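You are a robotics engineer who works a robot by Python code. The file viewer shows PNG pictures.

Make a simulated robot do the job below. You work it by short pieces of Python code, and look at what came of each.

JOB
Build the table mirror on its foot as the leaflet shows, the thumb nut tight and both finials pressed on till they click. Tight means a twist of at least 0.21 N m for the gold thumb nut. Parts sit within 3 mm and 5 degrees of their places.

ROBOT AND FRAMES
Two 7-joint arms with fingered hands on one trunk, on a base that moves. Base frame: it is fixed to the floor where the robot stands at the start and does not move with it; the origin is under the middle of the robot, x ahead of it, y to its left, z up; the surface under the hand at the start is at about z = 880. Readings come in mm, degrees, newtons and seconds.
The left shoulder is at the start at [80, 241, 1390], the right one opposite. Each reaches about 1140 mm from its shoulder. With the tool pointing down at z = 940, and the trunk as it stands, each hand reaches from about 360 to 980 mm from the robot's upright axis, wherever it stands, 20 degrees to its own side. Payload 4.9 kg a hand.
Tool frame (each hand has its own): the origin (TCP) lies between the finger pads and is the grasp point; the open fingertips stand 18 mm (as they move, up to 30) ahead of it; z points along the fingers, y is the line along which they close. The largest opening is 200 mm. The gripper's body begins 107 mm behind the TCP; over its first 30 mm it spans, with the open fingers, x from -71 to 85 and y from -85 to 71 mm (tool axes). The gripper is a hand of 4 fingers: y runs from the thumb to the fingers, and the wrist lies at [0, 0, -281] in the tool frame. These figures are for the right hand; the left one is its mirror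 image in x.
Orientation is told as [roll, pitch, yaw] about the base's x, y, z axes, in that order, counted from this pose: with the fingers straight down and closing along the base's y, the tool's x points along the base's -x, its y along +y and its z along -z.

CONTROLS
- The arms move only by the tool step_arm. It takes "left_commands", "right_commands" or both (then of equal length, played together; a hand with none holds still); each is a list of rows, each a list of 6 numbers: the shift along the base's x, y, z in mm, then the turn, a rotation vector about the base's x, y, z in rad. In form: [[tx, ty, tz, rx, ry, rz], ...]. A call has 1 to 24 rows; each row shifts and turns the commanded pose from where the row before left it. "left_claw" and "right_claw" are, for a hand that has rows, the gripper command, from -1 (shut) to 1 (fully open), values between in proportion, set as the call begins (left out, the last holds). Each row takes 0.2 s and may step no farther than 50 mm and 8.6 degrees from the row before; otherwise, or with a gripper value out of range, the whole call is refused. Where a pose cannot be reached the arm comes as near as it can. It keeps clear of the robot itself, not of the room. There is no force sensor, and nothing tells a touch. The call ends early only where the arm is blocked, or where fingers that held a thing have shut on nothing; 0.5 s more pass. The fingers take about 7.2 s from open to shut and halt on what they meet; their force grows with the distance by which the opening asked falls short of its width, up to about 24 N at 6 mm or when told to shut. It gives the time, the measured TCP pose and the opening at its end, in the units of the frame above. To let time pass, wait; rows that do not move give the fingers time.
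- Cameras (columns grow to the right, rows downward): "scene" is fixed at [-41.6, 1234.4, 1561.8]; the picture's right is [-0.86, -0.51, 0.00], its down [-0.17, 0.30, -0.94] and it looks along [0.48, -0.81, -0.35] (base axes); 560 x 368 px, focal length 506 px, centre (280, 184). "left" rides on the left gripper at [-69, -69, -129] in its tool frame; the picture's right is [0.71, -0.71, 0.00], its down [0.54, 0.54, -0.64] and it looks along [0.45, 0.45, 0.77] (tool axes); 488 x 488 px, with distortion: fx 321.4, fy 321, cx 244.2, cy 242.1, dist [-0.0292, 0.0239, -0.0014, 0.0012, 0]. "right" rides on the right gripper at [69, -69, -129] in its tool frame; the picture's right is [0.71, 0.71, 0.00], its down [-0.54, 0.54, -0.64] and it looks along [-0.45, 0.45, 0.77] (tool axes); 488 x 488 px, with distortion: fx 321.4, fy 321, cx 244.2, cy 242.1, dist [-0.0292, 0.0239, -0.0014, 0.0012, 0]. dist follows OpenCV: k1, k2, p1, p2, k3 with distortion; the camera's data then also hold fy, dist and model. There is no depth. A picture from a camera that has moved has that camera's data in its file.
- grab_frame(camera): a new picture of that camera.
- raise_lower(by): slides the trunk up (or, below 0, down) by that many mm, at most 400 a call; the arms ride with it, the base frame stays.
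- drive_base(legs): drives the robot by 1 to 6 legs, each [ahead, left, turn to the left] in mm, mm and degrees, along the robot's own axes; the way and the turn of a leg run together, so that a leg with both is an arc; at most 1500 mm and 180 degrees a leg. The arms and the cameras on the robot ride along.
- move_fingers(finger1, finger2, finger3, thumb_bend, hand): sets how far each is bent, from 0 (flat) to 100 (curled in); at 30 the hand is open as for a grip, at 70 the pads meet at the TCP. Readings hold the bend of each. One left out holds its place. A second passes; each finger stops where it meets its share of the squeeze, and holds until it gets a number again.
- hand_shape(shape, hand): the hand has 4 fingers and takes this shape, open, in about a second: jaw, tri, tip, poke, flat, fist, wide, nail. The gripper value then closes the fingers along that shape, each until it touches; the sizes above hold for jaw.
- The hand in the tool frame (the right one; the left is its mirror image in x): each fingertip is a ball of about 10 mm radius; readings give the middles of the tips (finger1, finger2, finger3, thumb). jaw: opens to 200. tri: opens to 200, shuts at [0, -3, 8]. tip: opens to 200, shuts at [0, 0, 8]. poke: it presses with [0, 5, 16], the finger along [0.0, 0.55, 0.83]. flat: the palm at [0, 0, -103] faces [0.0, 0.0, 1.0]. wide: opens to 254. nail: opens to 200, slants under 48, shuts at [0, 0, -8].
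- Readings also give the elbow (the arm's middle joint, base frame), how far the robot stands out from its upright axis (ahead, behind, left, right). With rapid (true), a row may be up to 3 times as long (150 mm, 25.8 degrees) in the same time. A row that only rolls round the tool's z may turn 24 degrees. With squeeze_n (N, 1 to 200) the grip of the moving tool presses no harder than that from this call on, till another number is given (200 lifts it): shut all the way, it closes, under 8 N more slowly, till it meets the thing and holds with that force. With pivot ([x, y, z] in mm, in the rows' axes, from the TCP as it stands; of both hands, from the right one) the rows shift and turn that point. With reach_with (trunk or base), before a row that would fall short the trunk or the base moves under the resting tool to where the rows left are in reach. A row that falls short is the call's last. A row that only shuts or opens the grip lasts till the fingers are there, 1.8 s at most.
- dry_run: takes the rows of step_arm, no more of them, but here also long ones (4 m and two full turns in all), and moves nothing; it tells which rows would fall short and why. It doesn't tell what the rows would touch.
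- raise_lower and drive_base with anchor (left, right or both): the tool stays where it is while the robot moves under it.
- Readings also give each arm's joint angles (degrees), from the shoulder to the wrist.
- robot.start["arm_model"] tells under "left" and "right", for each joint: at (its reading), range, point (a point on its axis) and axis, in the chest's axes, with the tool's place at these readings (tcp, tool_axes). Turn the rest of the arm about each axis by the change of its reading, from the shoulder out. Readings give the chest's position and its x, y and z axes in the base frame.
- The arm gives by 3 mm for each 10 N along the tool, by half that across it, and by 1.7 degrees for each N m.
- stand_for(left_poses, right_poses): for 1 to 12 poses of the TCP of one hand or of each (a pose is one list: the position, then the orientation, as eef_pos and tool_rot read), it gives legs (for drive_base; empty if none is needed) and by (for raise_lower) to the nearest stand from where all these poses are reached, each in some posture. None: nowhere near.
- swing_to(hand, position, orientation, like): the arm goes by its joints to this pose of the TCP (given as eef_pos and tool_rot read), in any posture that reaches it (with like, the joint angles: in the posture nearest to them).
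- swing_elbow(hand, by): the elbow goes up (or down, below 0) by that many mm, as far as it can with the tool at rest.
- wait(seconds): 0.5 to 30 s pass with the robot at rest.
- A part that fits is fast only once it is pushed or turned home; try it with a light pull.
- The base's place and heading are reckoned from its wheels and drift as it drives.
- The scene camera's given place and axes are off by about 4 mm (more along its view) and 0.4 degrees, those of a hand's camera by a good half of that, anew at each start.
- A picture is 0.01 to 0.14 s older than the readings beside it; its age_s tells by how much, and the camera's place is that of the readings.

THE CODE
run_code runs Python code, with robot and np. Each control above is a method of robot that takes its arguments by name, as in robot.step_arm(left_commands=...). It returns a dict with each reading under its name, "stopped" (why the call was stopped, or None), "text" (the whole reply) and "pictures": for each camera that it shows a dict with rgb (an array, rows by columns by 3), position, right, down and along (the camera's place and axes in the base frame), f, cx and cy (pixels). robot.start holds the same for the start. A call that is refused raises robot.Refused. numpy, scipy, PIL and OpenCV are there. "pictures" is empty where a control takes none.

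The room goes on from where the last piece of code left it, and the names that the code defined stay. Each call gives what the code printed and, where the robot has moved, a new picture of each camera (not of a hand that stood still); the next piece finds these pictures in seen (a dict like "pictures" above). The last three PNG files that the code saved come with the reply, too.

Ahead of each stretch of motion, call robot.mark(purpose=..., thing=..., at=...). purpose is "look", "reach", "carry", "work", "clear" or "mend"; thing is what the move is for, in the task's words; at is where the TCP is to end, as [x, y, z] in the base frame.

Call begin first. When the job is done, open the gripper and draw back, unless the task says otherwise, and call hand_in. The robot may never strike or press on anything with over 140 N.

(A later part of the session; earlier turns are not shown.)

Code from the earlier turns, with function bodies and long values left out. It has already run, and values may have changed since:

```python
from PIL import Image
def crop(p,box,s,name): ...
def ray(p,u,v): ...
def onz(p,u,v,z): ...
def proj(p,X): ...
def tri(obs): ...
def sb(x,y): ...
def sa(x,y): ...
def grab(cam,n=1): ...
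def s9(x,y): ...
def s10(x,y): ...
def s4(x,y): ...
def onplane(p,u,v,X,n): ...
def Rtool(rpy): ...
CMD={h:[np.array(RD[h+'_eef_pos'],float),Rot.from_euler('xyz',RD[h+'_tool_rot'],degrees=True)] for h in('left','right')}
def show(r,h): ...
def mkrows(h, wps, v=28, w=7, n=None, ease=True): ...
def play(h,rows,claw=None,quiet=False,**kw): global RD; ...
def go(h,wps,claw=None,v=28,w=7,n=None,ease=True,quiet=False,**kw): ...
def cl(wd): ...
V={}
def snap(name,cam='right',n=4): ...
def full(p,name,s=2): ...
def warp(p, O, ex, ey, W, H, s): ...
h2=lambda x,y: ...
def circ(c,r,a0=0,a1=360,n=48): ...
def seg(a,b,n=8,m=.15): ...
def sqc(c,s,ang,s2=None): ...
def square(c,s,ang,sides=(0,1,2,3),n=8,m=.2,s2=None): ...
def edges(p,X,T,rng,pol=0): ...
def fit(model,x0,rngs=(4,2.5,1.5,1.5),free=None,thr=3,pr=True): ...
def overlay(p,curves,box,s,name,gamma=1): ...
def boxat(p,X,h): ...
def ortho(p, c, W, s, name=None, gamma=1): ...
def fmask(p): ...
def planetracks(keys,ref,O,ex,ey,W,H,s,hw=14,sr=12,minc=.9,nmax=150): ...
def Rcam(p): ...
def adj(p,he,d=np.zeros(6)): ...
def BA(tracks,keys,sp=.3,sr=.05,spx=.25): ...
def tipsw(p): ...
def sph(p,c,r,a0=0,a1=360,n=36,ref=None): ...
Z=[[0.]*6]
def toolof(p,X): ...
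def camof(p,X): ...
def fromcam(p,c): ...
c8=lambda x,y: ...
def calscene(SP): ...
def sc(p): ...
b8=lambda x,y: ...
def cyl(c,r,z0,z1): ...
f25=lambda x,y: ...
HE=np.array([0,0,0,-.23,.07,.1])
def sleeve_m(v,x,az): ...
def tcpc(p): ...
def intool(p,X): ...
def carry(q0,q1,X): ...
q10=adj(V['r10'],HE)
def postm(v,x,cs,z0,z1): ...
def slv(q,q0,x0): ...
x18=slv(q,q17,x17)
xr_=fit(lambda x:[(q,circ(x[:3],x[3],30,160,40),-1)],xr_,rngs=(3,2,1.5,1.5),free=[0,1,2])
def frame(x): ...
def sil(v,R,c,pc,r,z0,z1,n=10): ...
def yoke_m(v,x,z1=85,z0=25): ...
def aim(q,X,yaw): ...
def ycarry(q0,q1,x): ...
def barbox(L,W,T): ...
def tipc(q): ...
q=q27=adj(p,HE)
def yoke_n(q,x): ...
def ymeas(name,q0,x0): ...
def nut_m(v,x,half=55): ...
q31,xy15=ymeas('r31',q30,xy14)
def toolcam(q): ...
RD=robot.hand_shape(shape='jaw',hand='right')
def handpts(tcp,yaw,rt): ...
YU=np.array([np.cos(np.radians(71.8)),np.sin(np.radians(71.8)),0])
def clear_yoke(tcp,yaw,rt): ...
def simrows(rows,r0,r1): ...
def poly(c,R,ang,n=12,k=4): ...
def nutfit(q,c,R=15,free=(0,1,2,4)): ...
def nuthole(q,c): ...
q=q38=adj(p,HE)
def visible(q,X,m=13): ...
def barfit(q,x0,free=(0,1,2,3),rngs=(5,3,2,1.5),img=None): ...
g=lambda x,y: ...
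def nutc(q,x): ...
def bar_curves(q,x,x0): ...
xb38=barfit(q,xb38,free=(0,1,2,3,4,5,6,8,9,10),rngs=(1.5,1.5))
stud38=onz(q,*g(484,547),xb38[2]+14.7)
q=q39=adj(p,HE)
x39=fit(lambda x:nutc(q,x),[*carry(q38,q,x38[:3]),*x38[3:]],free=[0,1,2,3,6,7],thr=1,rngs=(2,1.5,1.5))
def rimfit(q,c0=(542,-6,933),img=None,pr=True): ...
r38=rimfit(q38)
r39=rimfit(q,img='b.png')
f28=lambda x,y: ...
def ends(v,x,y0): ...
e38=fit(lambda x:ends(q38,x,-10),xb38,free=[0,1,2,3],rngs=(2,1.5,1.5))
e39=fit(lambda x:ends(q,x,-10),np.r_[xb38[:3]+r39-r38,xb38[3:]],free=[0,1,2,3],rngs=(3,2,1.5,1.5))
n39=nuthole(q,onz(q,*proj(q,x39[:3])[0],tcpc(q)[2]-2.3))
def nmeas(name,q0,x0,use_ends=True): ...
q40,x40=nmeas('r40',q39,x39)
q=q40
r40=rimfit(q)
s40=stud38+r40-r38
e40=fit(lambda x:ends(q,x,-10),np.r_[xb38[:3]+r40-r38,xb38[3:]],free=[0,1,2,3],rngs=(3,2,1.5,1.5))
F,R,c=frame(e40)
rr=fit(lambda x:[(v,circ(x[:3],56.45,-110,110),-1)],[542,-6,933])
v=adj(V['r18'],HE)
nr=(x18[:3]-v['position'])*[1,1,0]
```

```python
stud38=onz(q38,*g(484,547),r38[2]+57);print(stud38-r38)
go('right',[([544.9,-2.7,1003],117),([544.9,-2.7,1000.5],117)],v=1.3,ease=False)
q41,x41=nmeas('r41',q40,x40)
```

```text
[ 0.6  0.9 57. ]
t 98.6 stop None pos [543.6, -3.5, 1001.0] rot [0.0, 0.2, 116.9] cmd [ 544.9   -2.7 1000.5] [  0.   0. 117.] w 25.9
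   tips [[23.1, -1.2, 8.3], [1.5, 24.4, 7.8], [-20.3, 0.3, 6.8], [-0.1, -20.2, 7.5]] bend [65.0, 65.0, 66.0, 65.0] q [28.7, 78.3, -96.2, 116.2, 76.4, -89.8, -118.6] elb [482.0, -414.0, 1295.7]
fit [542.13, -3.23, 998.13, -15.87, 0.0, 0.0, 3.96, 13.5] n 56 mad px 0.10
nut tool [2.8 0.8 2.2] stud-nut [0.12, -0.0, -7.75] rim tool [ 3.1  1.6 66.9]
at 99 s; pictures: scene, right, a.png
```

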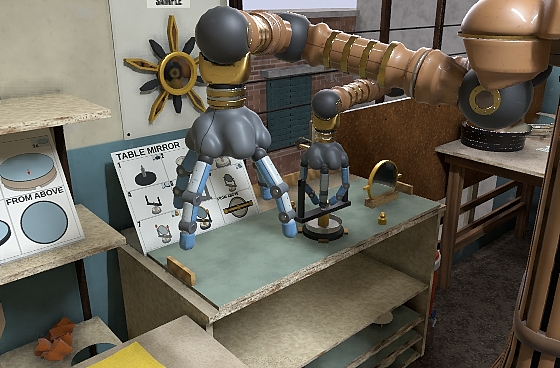

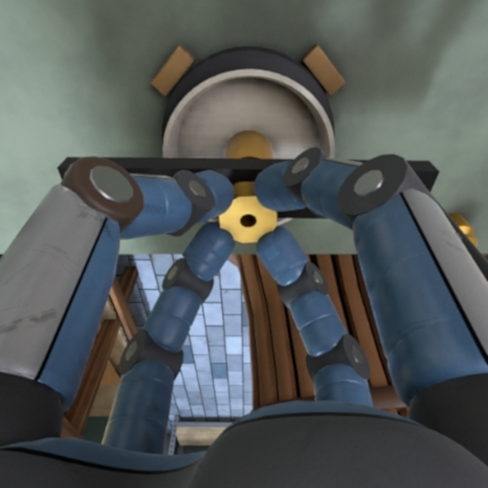

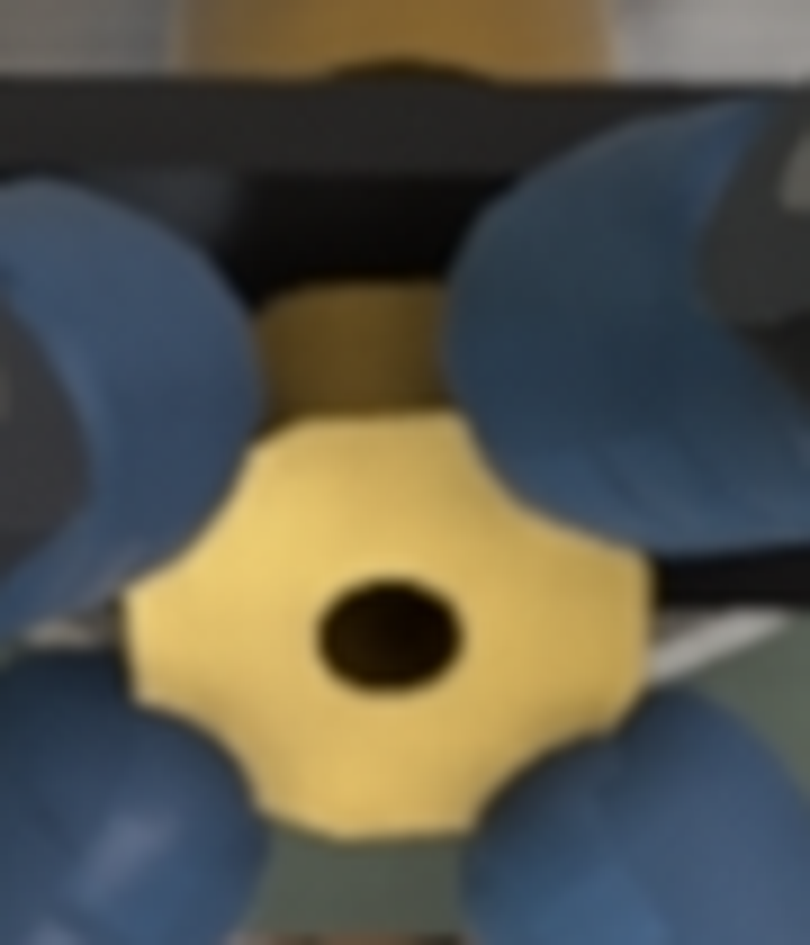

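```python
def strip(keys,box,s,name,gam=.45):
    a=np.hstack([V[k]['rgb'][box[1]:box[3],box[0]:box[2]] for k in keys]);a=(255*(a/255.)**gam).astype(np.uint8)
    Image.fromarray(a).resize((a.shape[1]*s,a.shape[0]*s),Image.BICUBIC).save(name)
snap('r41b',n=12)
strip(['r39','r40','r41b'],(232,205,264,235),16,'a.png')
q=q41;r41=rimfit(q);e41=fit(lambda x:ends(q,x,-10),np.r_[xb38[:3]+r41-r38,xb38[3:]],free=[0,1,2,3],rngs=(3,2,1.5,1.5));print(r41-r38,e41[:3]-e38[:3])
print([intool(v,e[:3]) for v,e in((q39,e39),(q40,e40),(q41,e41))])
snap('s41','scene',3);strip(['s39','s41'],(308,188,338,222),24,'b.png',.8)
```

```text
fit [541.09, -4.01, 932.58] n 44 mad px 0.07
fit [541.35, -2.99, 972.32, 71.31, 0.16, 0.55, 31.91, 91.2, 9.88, 206.3, 13.44] n 66 mad px 0.17
[-0.5  2.9  0.8] [-0.6  2.8  0.6]
[array([ 0.6,  1.9, 35.2]), array([ 1.9,  1.8, 31.1]), array([ 2.5,  0.9, 27.2])]
at 99 s; pictures: a.png, b.png
```

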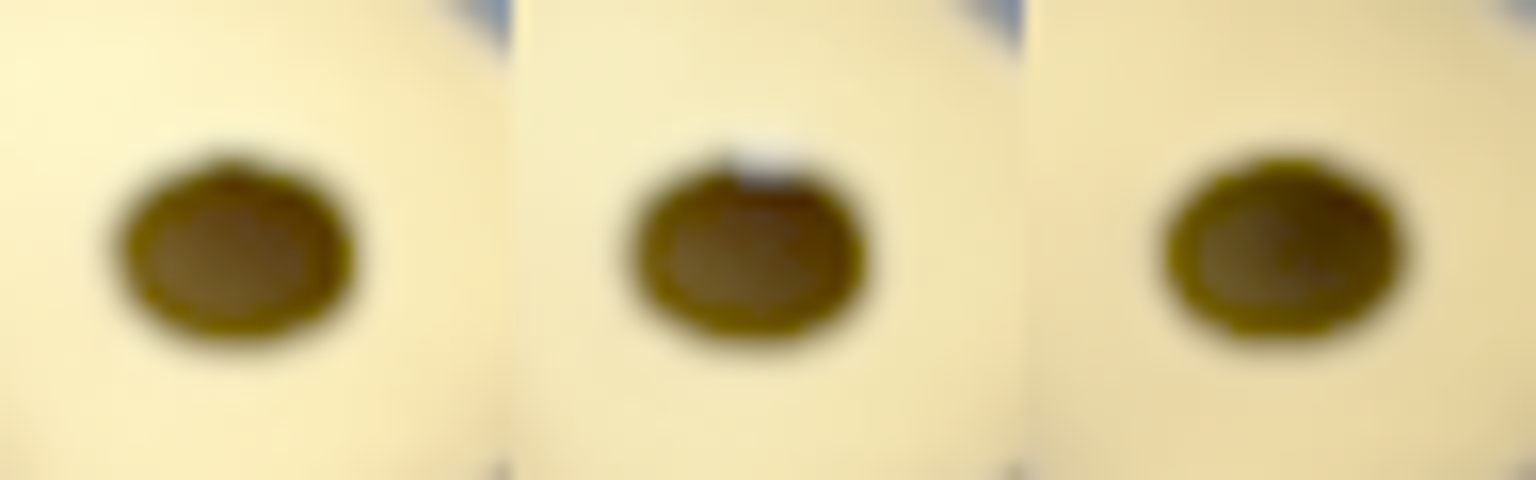

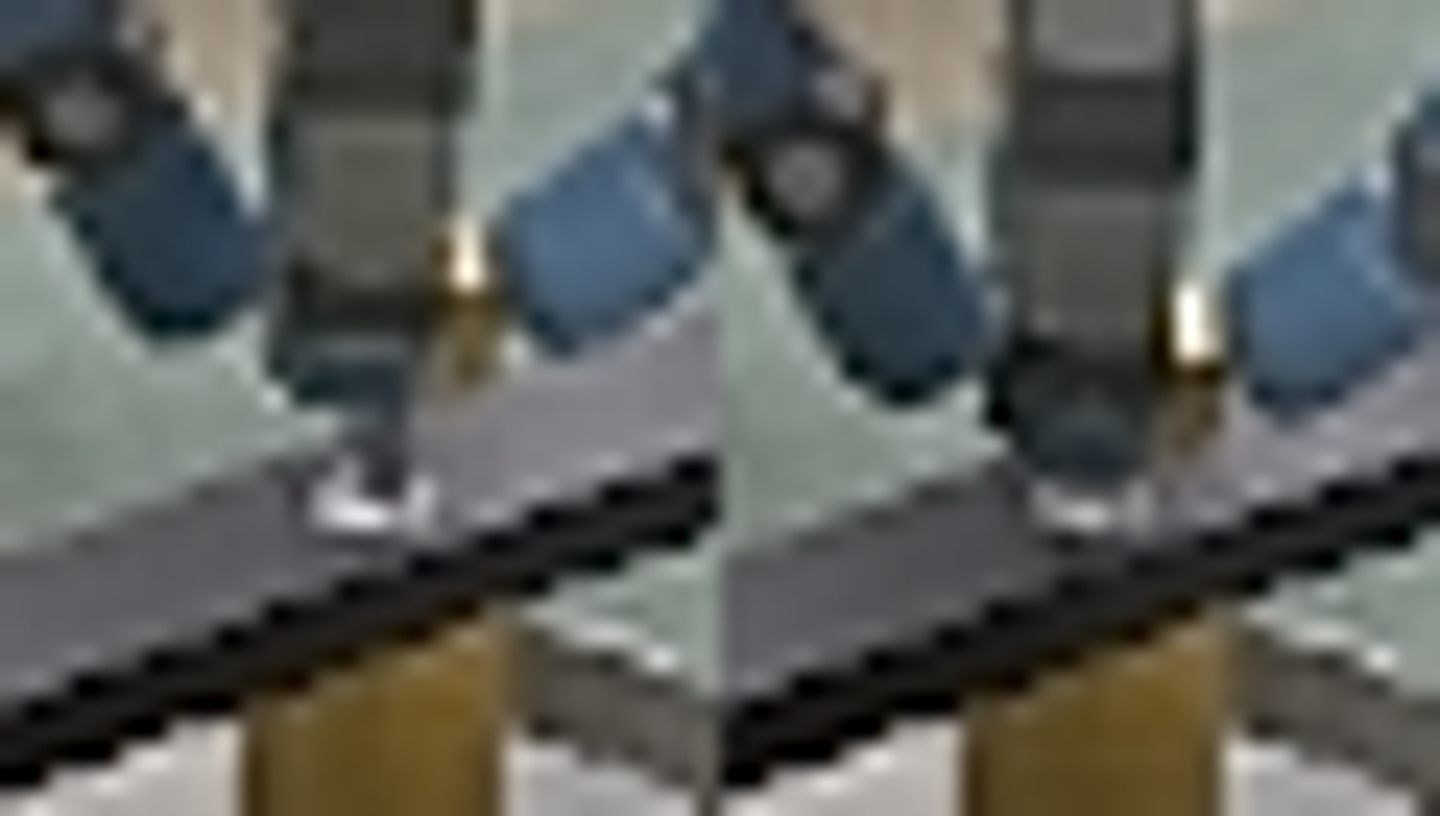

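```python
go('right',[([544.9,-2.7,997.5],117)],v=1.5,ease=False)
q42,x42=nmeas('r42',q41,x41)
def efit(q):
    r=rimfit(q,pr=False);e=fit(lambda x:ends(q,x,-10),np.r_[xb38[:3]+r-r38,xb38[3:]],free=[0,1,2,3],rngs=(3,2,1.5,1.5));print('bar tool',intool(q,e[:3]));return e
e42=efit(q42)
strip(['r40','r41b','r42'],(232,205,264,235),16,'b.png')
```

```text
t 99.5 stop None pos [544.1, -3.9, 998.6] rot [-0.1, 0.1, 116.9] cmd [544.9  -2.7 997.5] [  0.   0. 117.] w 26.0
   tips [[23.1, -1.2, 8.3], [1.5, 24.4, 7.8], [-20.3, 0.3, 6.8], [-0.1, -20.2, 7.5]] bend [65.0, 65.0, 66.0, 65.0] q [28.8, 78.1, -96.3, 116.2, 76.2, -89.7, -118.7] elb [482.3, -413.0, 1293.4]
fit [542.4, -4.19, 998.18, -15.47, 0.0, 0.0, 4.03, 13.5] n 56 mad px 0.18
nut tool [3.2 0.8 2.6] stud-nut [0.52, 0.36, -5.78] rim tool [ 3.6  1.2 65.4]
fit [542.05, -3.55, 974.39, 71.36, 0.16, 0.55, 31.91, 91.2, 9.88, 206.3, 13.44] n 66 mad px 0.14
bar tool [ 2.7  0.5 25.6]
at 99 s; pictures: scene, a.png, b.png
```

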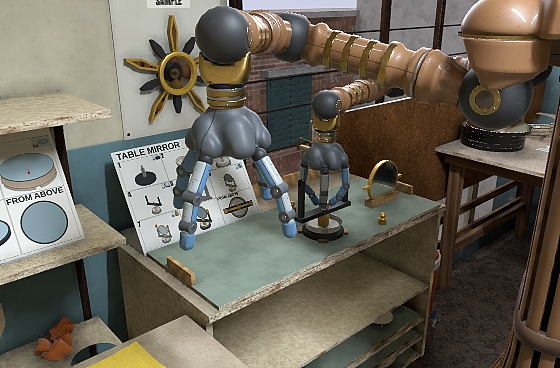

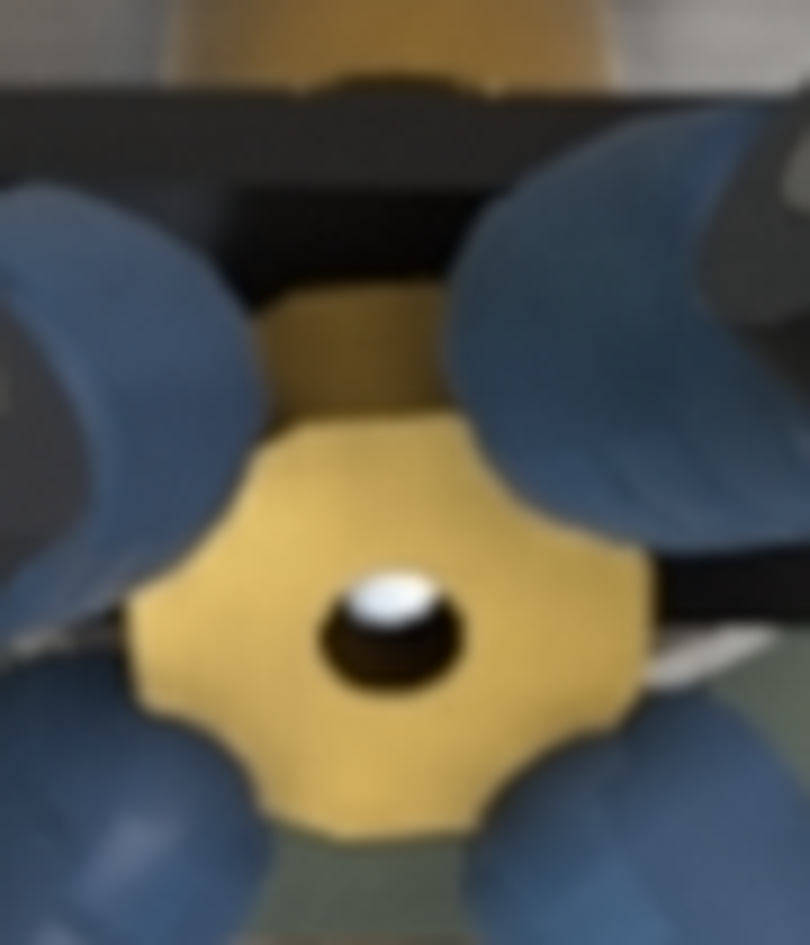

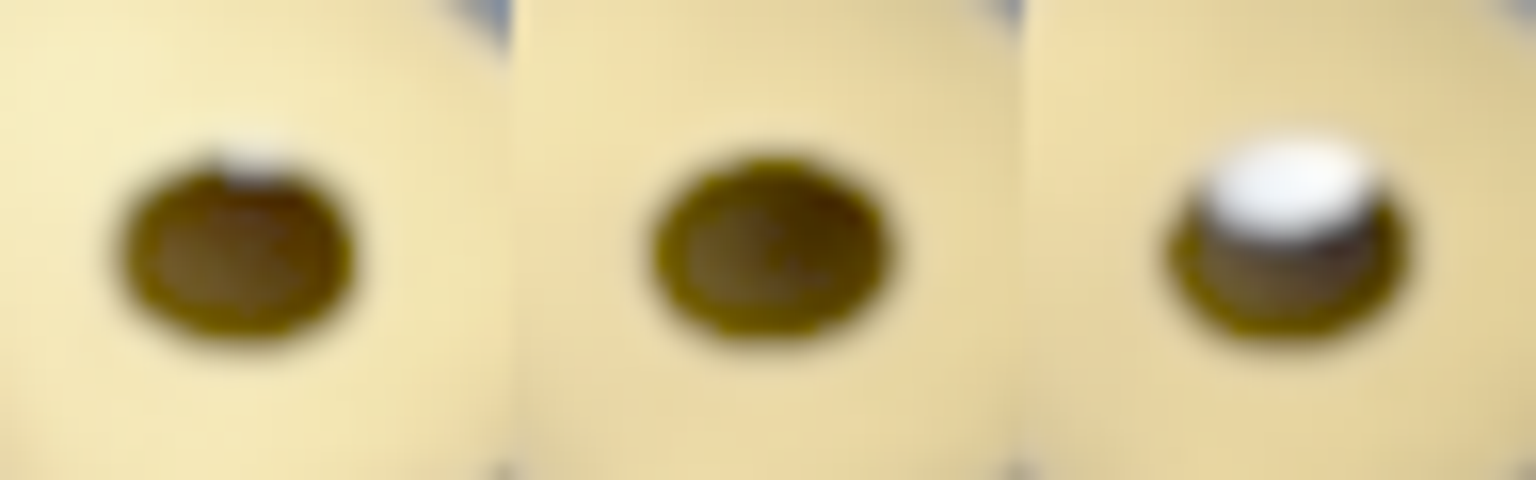

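```python
go('right',[([545.0,-2.6,995.5],117)],v=1,ease=False)
q43,x43=nmeas('r43',q42,x42);e43=efit(q43)
strip(['r41b','r42','r43'],(232,205,264,235),16,'b.png')
```

```text
t 100.6 stop None pos [543.5, -3.6, 995.7] rot [0.0, 0.2, 116.9] cmd [545.   -2.6 995.5] [  0.   0. 117.] w 25.3
   tips [[23.1, -1.2, 8.3], [0.3, 23.7, 6.6], [-20.4, -0.1, 7.6], [-0.1, -20.2, 7.5]] bend [65.0, 65.0, 66.0, 65.0] q [28.6, 78.0, -96.5, 115.9, 76.0, -89.6, -118.9] elb [483.1, -414.3, 1295.5]
fit [545.56, -4.59, 993.96, -15.89, 0.0, 0.0, 2.67, 13.5] n 51 mad px 0.25
nut tool [ 4.2 -0.2  2. ] stud-nut [-1.82, 0.78, -2.96] rim tool [ 3.   2.  61.9]
fit [543.79, -3.81, 972.62, 71.3, 0.16, 0.55, 31.91, 91.2, 9.88, 206.3, 13.44] n 63 mad px 0.18
bar tool [ 2.3  1.3 22.5]
at 101 s; pictures: scene, right, a.png, b.png
```

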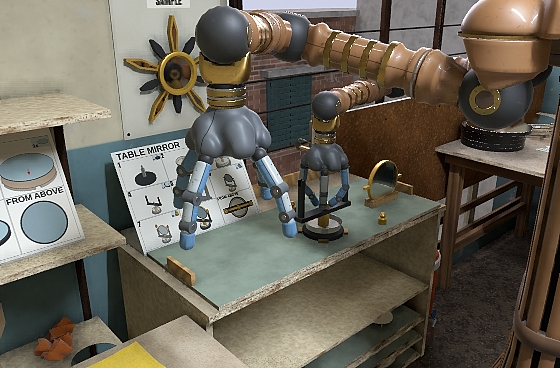

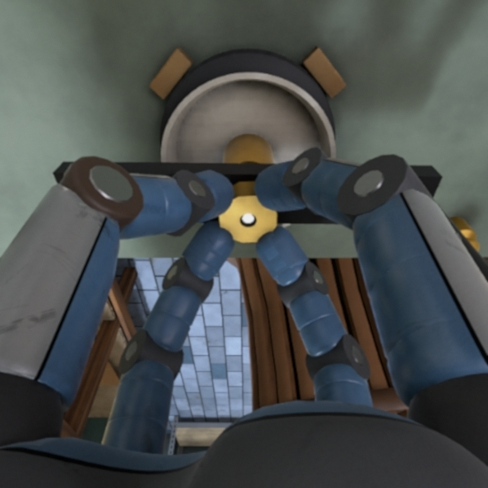

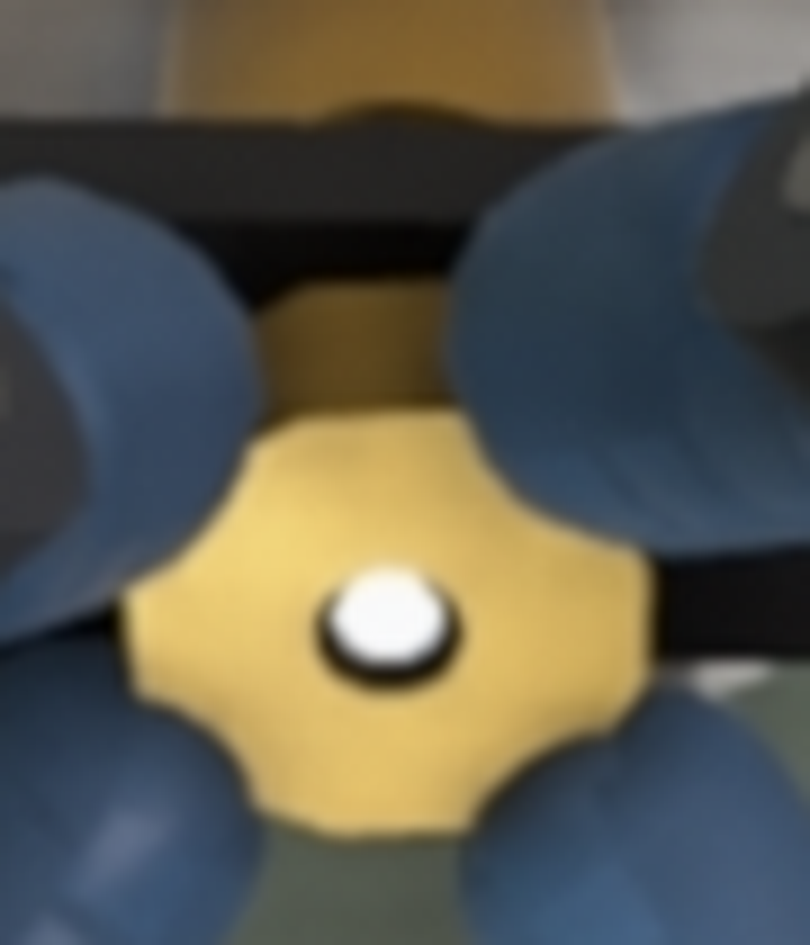

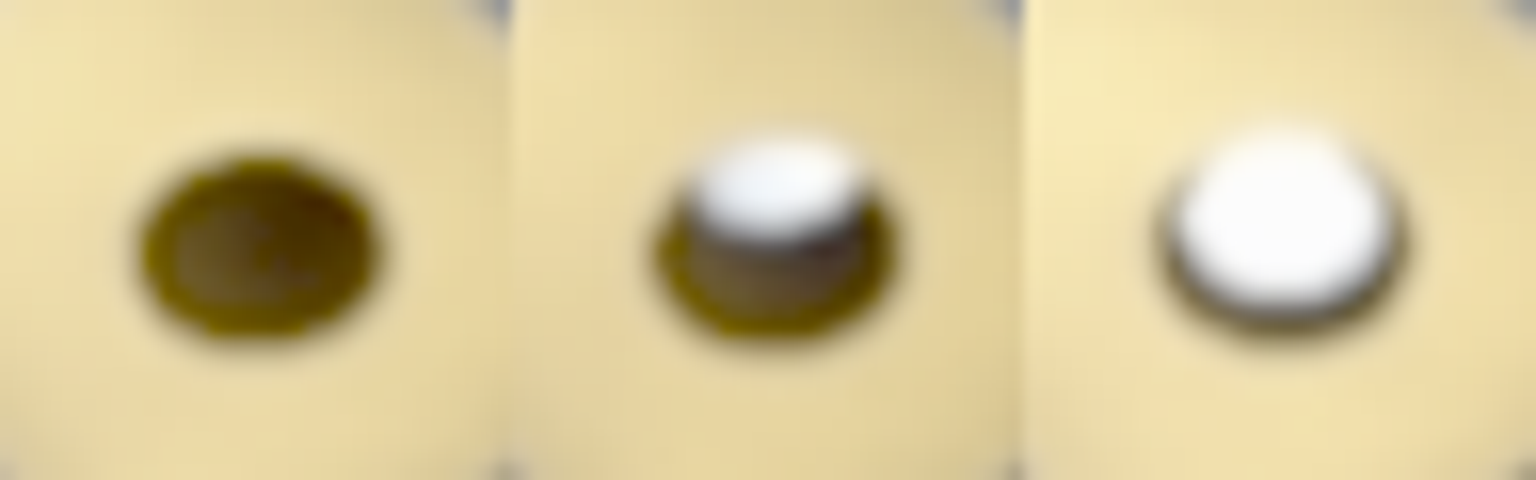

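```python
go('right',[([545.1,-2.6,992],117)],v=1.5,ease=False)
q44,x44=nmeas('r44',q43,x43);e44=efit(q44);print('nut top over bar',x44[2]-e44[2],[x[2]-e[2] for x,e in((x41,e41),(x42,e42),(x43,e43))])
strip(['r42','r43','r44'],(232,205,264,235),16,'b.png')
```

```text
t 101.7 stop None pos [543.5, -3.6, 994.7] rot [-0.1, 0.3, 116.9] cmd [545.1  -2.6 992. ] [  0.   0. 117.] w 25.7
   tips [[23.1, -1.2, 8.3], [0.3, 23.7, 6.6], [-19.0, 0.0, 6.9], [-0.1, -20.2, 7.5]] bend [65.0, 65.0, 66.0, 65.0] q [28.7, 77.9, -96.6, 116.0, 75.7, -89.6, -118.8] elb [483.1, -414.3, 1295.5]
fit [543.22, -4.42, 994.56, -15.16, 0.0, 0.0, 2.62, 13.5] n 51 mad px 0.29
nut tool [ 4.2 -0.5  1.1] stud-nut [-1.99, 0.89, -3.55] rim tool [ 2.8  1.9 61.7]
fit [541.41, -3.55, 973.09, 71.37, 0.16, 0.55, 31.91, 91.2, 9.88, 206.3, 13.44] n 64 mad px 0.20
bar tool [ 2.2  1.2 21.8]
nut top over bar 21.464992899252707 [np.float64(25.805396147058218), np.float64(23.791083803001015), np.float64(21.344427070337247)]
at 102 s; pictures: scene, a.png, b.png
```

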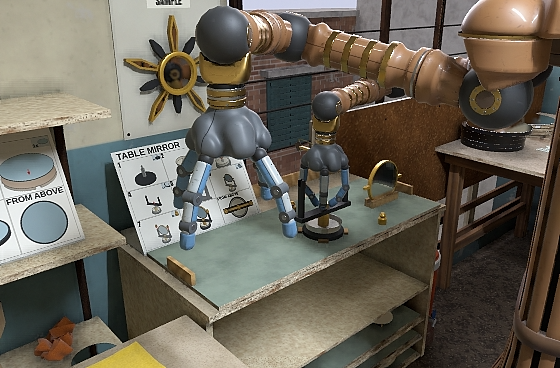

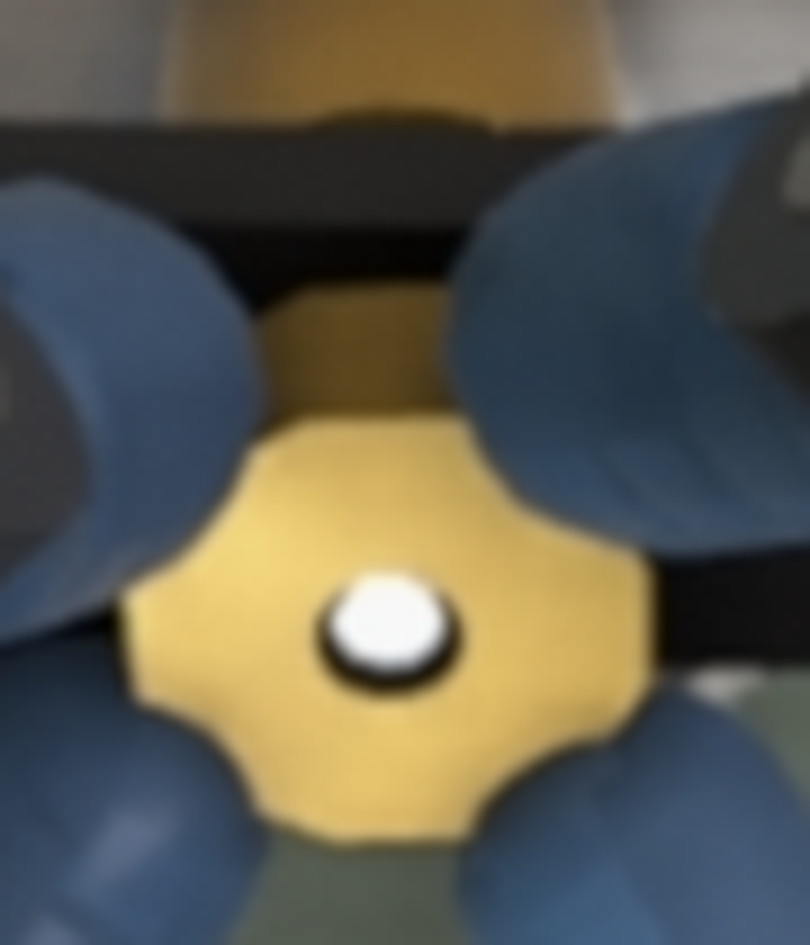

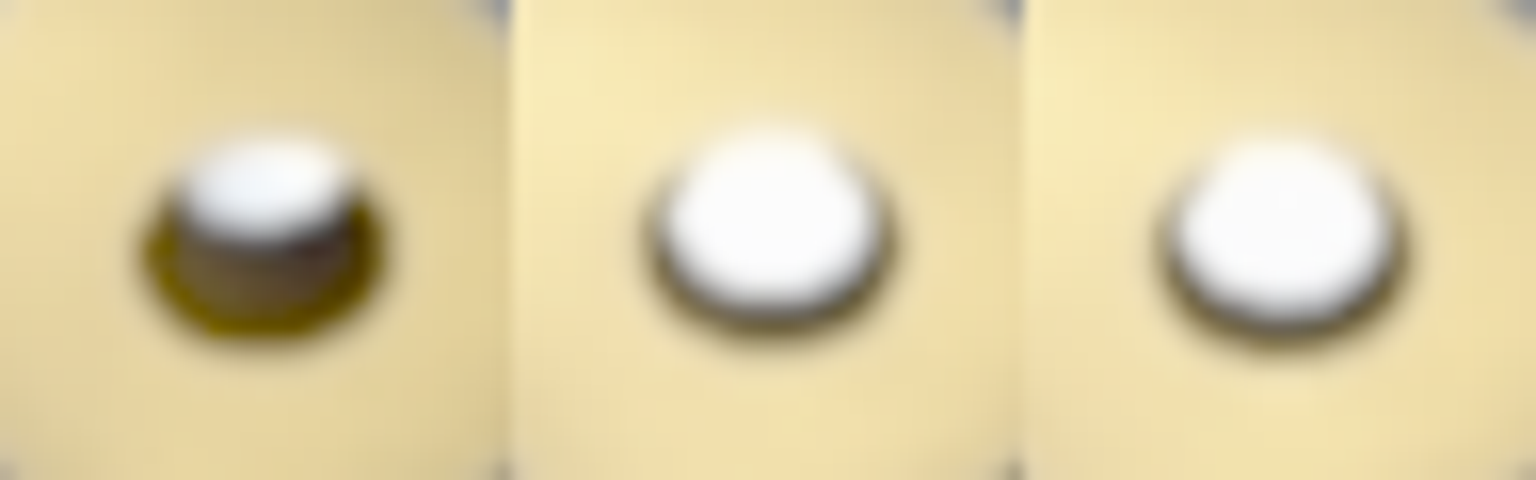

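```python
def yawnow(h='right'): return CMD[h][1].as_euler('xyz',degrees=True)[2]
def screwrows(deg,off,dz=0,step=8.3):
    n=int(np.ceil(abs(deg)/step));y0=yawnow();o=np.array([*off,0.]);ax=CMD['right'][0]+Rtool([0,0,y0])@o;pp=CMD['right'][0];rows=[]
    for i in range(1,n+1):
        p=ax-Rtool([0,0,y0+deg*i/n])@o+[0,0,dz*i/n];rows.append([*map(float,p-pp),0.,0.,float(np.radians(deg/n))]);pp=p
    return rows
robot.mark(purpose='work',thing='gold thumb nut',at=[543,-6,989])
play('right',screwrows(-180,(1.8,2.0),0))
def ends(v,x,y0):
    F,R,c=frame(x);W=x[6];Lb=x[9];T=x[10];L=[];k=1 if (R.T@(v['position']-c))[1]<0 else -1
    for s in(1,-1): L+=[seg([s*Lb/2,-k*W/2,-T],[s*Lb/2,-k*W/2,0],8,.25),seg([s*Lb/2,-k*W/2,0],[s*Lb/2,k*y0,0],6,.25),seg([s*Lb/2,-k*W/2,-T],[s*(Lb/2-6),-k*W/2,-T],6,.2)]
    L+=[seg([-25*k,-k*W/2,-T],[55*k,-k*W/2,-T],20,0),seg([-6*k,-k*W/2,0],[12*k,-k*W/2,0],10,0)]
    return [(v,F(l)) for l in L]
def efit(q):
    r=rimfit(q,pr=False);x0=np.r_[xb38[:3]+r-r38,xb38[3:]]
    if abs(q['rpy'][2]+63)<30: x0[4:6]*=-1
    e=fit(lambda x:ends(q,x,-10),x0,free=[0,1,2,3],rngs=(4,3,2,1.5,1.5));print('bar tool',intool(q,e[:3]),'rim tool',intool(q,r));return e
q45,x45=nmeas('r45',q44,x44);e45=efit(q45);print('nut top over bar',x45[2]-e45[2])
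full(q45,'b.png',2.5)
```

```text
t 106.6 stop None pos [541.0, -8.9, 994.2] rot [0.0, 0.0, -63.0] cmd [543.2  -7.6 992. ] [  0.   0. -63.] w 25.6
   tips [[21.7, 0.0, 7.7], [-1.0, 23.6, 7.3], [-20.0, -0.2, 7.7], [-0.1, -20.2, 7.5]] bend [65.0, 65.0, 66.0, 65.0] q [30.2, 67.9, -89.9, 116.8, 69.8, -99.7, 57.8] elb [458.3, -413.8, 1221.3]
fit [537.76, -4.41, 993.78, -195.8, 0.0, 0.0, 2.88, 13.5] n 56 mad px 0.30
nut tool [2.8 0.7 1.7] stud-nut [2.9, 0.19, -2.37] rim tool [ 1.1  2.5 61. ]
fit [539.79, -4.8, 973.46, 71.27, -0.16, -0.55, 31.91, 91.2, 9.88, 206.3, 13.44] n 66 mad px 0.15
bar tool [ 1.7  2.2 21.2] rim tool [ 1.1  2.5 61. ]
nut top over bar 20.313036953595088
at 107 s; pictures: scene, right, a.png, b.png
```

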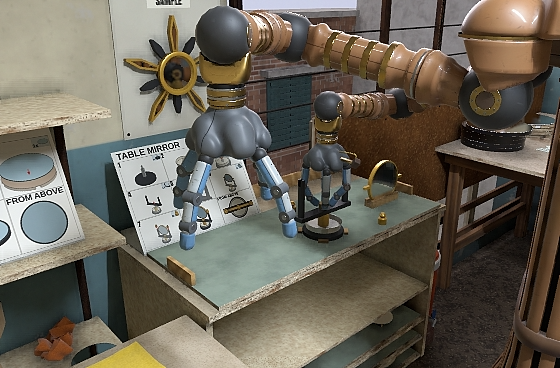

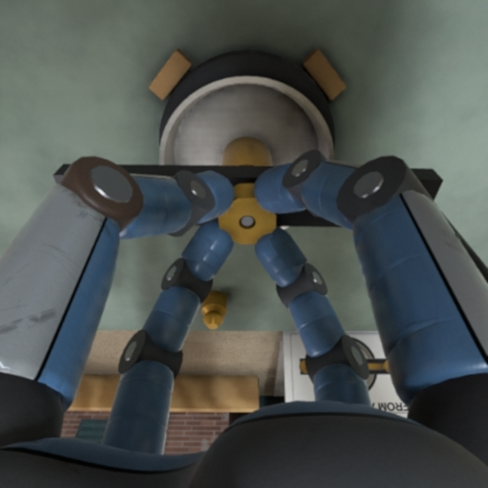

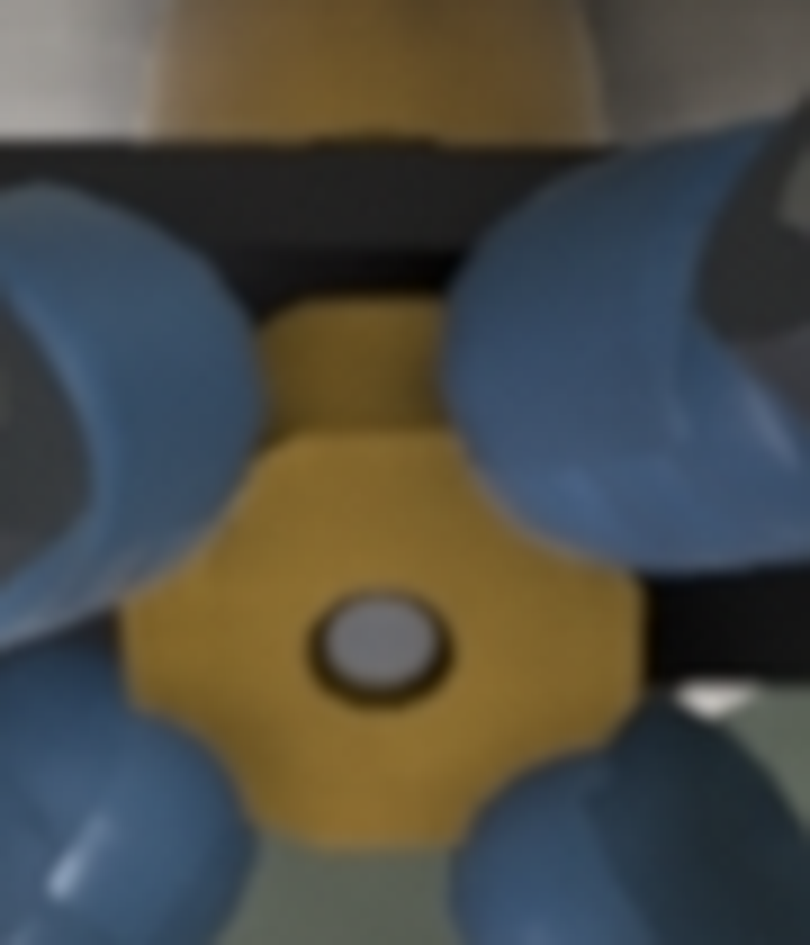

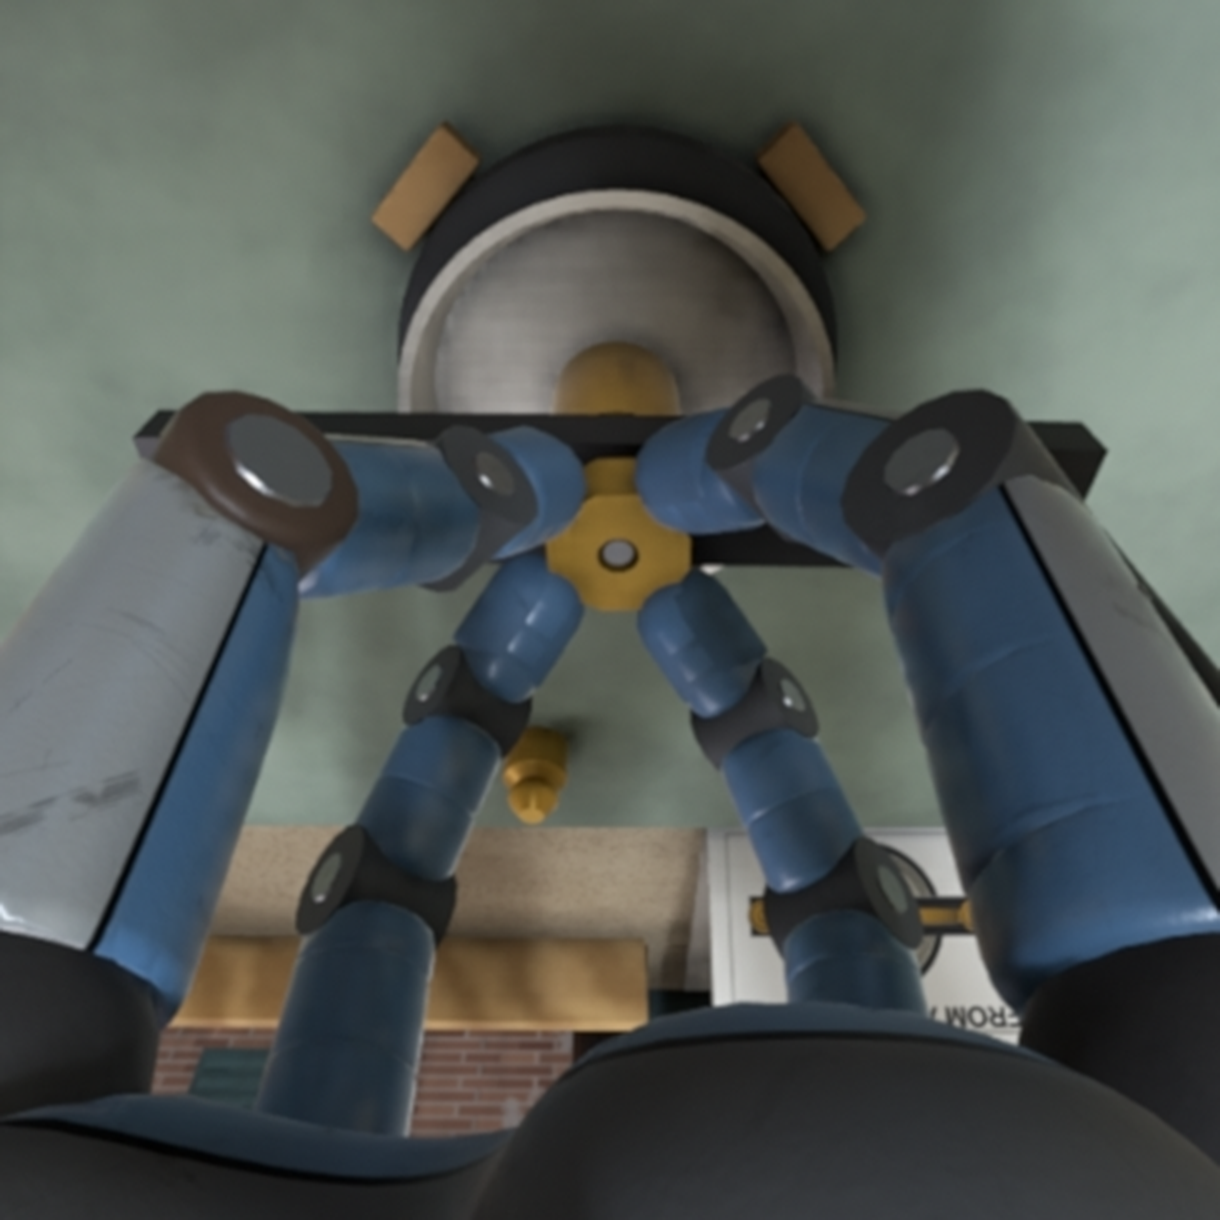

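```python
play('right',screwrows(-100,(2.0,1.5),0),quiet=True)
AX=np.array([544.7,-5.1])
play('right',Z,claw=cl(33),quiet=True)
go('right',[([*AX,992.5],-163)],n=1)
p=snap('r46');q=q46=adj(p,HE);r=rimfit(q);print(intool(q,r))
full(q,'a.png',2.5)
```

```text
t 111.7 stop None pos [542.1, -4.4, 992.6] rot [-0.1, -0.3, -163.3] cmd [544.7  -5.1 992.5] [   0.    0. -163.] w 30.3
   tips [[26.1, -0.4, 9.1], [0.6, 23.9, 8.1], [-23.7, 0.5, 8.5], [0.4, -22.9, 6.9]] bend [63.0, 64.0, 64.0, 64.0] q [29.6, 65.4, -88.0, 116.0, 68.3, -102.1, 156.8] elb [454.8, -405.8, 1205.9]
fit [541.74, -4.6, 933.32] n 19 mad px 0.05
[ 1.3  1.4 59.9]
at 112 s; pictures: scene, right, a.png
```

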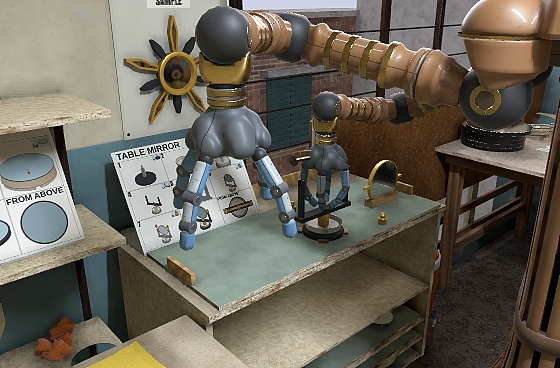

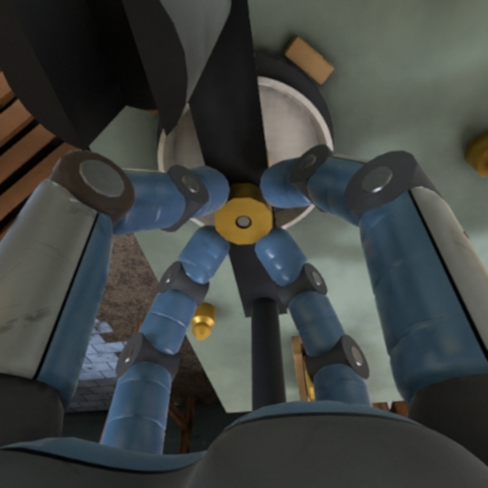

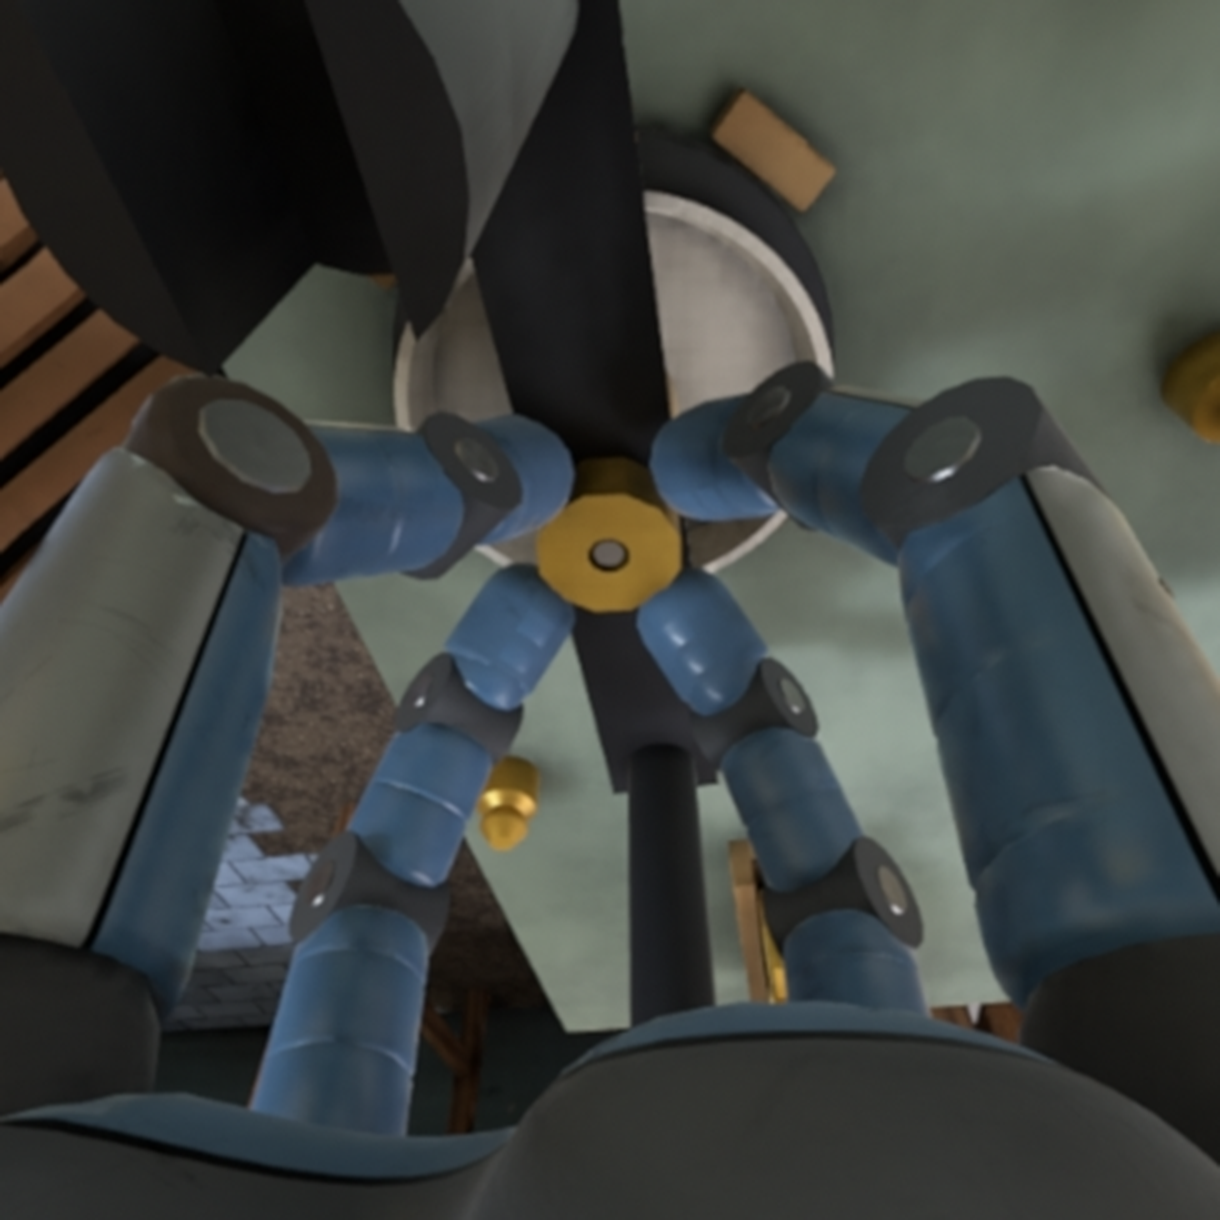

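```python
def rollrows(deg,step=22):
    n=int(np.ceil(abs(deg)/step))+1;w=np.ones(n)
    if n>2:w[[0,-1]]=.5
    return [[0.,0.,0.,0.,0.,float(np.radians(a))] for a in deg*w/w.sum()]
play('right',[[0,0,1.,0,0,0],[0.]*6],claw=cl(37))
play('right',rollrows(280))
p=snap('r47');q=q47=adj(p,HE);e47=efit(q)
def nutall(q,e):
    x=nutfit(q,[e[0],e[1],tcpc(q)[2]-2.5]);print('top over bar %.2f'%(x[2]-e[2]));return x
n47=nutall(q,e47);n46=nutall(q46,np.r_[rimfit(q46,pr=False)+[0,0,39.8]])
crop(q,(195,150,295,260),9,'a.png')
```

```text
t 112.3 stop None pos [542.4, -4.2, 992.7] rot [-0.1, -0.3, -163.3] cmd [544.7  -5.1 993.5] [   0.    0. -163.] w 36.8
   tips [[27.1, -0.3, 8.6], [0.9, 25.1, 6.1], [-25.7, 1.6, 6.5], [-0.3, -25.3, 7.4]] bend [63.0, 65.0, 64.0, 63.0] q [29.6, 65.4, -88.0, 116.1, 68.3, -102.1, 156.8] elb [454.8, -405.8, 1205.9]
t 115.6 stop None pos [542.3, -5.9, 994.1] rot [-0.1, -0.1, 117.1] cmd [544.7  -5.1 993.5] [  0.   0. 117.] w 36.9
   tips [[28.3, -0.6, 8.1], [0.0, 27.8, 8.6], [-26.6, 1.3, 7.8], [-0.4, -28.3, 7.7]] bend [63.0, 63.0, 63.0, 63.0] q [27.3, 88.4, -104.1, 116.4, 81.8, -78.0, -116.8] elb [496.4, -407.8, 1368.8]
fit [545.77, -3.87, 976.78, 70.55, 0.16, 0.55, 31.91, 91.2, 9.88, 206.3, 13.44] n 34 mad px 0.33
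bar tool [ 2.6 -3.4 17.1] rim tool [ 2.  -0.7 61.4]
nut [545.02, -4.26, 992.54, 15.0, 20.07] err 0.11 tool [2.59, -2.55, 1.31]
top over bar 15.76
nut [541.95, -2.34, 992.37, 15.0, 19.79] err 0.21 tool [1.85, -0.76, 0.82]
top over bar 19.25
at 116 s; pictures: scene, right, a.png
```

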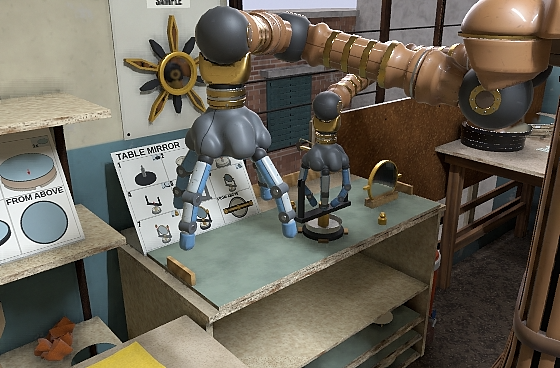

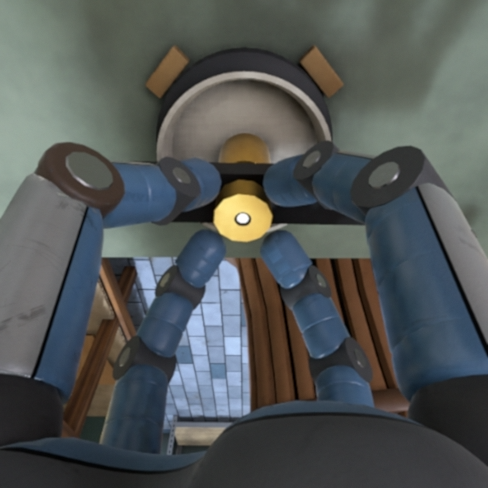

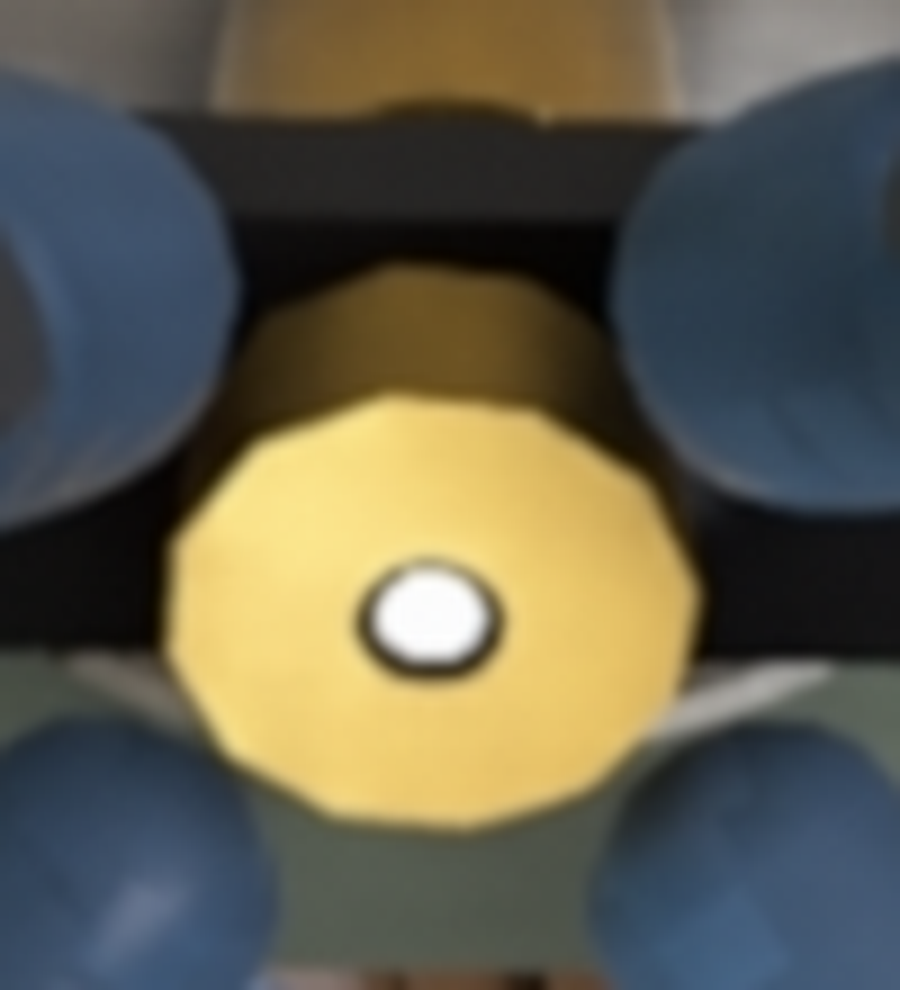

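```python
def nutgrip(sq): return play('right',Z,claw=-1,squeeze_n=sq,quiet=True)
def nutopen(): return play('right',Z*2,claw=cl(36),quiet=True)
play('right',rollrows(38),quiet=True)
nutgrip(12);print(RD['right_fingertips'])
play('right',[[0,0,-.7,0,0,0]]+rollrows(-322))
snap('r48')
nutopen();print(RD['right_width'],RD['right_fingertips'])
snap('r49')
strip(['r47','r48','r49'],(195,165,295,255),5,'a.png',.8)
```

```text
[[22.5, -0.7, 7.7], [0.3, 23.4, 7.9], [-22.7, -0.4, 7.0], [0.3, -21.9, 7.9]]
t 121.6 stop None pos [541.6, -6.5, 992.8] rot [0.2, -0.3, -167.4] cmd [544.7  -5.1 992.8] [   0.    0. -167.] w 26.5
   tips [[22.5, -0.7, 7.7], [-0.1, 22.0, 7.8], [-22.5, -0.1, 7.8], [0.3, -21.9, 7.9]] bend [65.0, 65.0, 65.0, 65.0] q [29.8, 64.1, -87.9, 115.9, 67.1, -102.8, 160.5] elb [449.5, -405.2, 1197.9]
36.6 [[26.8, 0.1, 7.2], [-0.5, 26.6, 8.9], [-25.9, 0.6, 8.5], [0.5, -27.1, 7.6]]
at 123 s; pictures: scene, right, a.png
```

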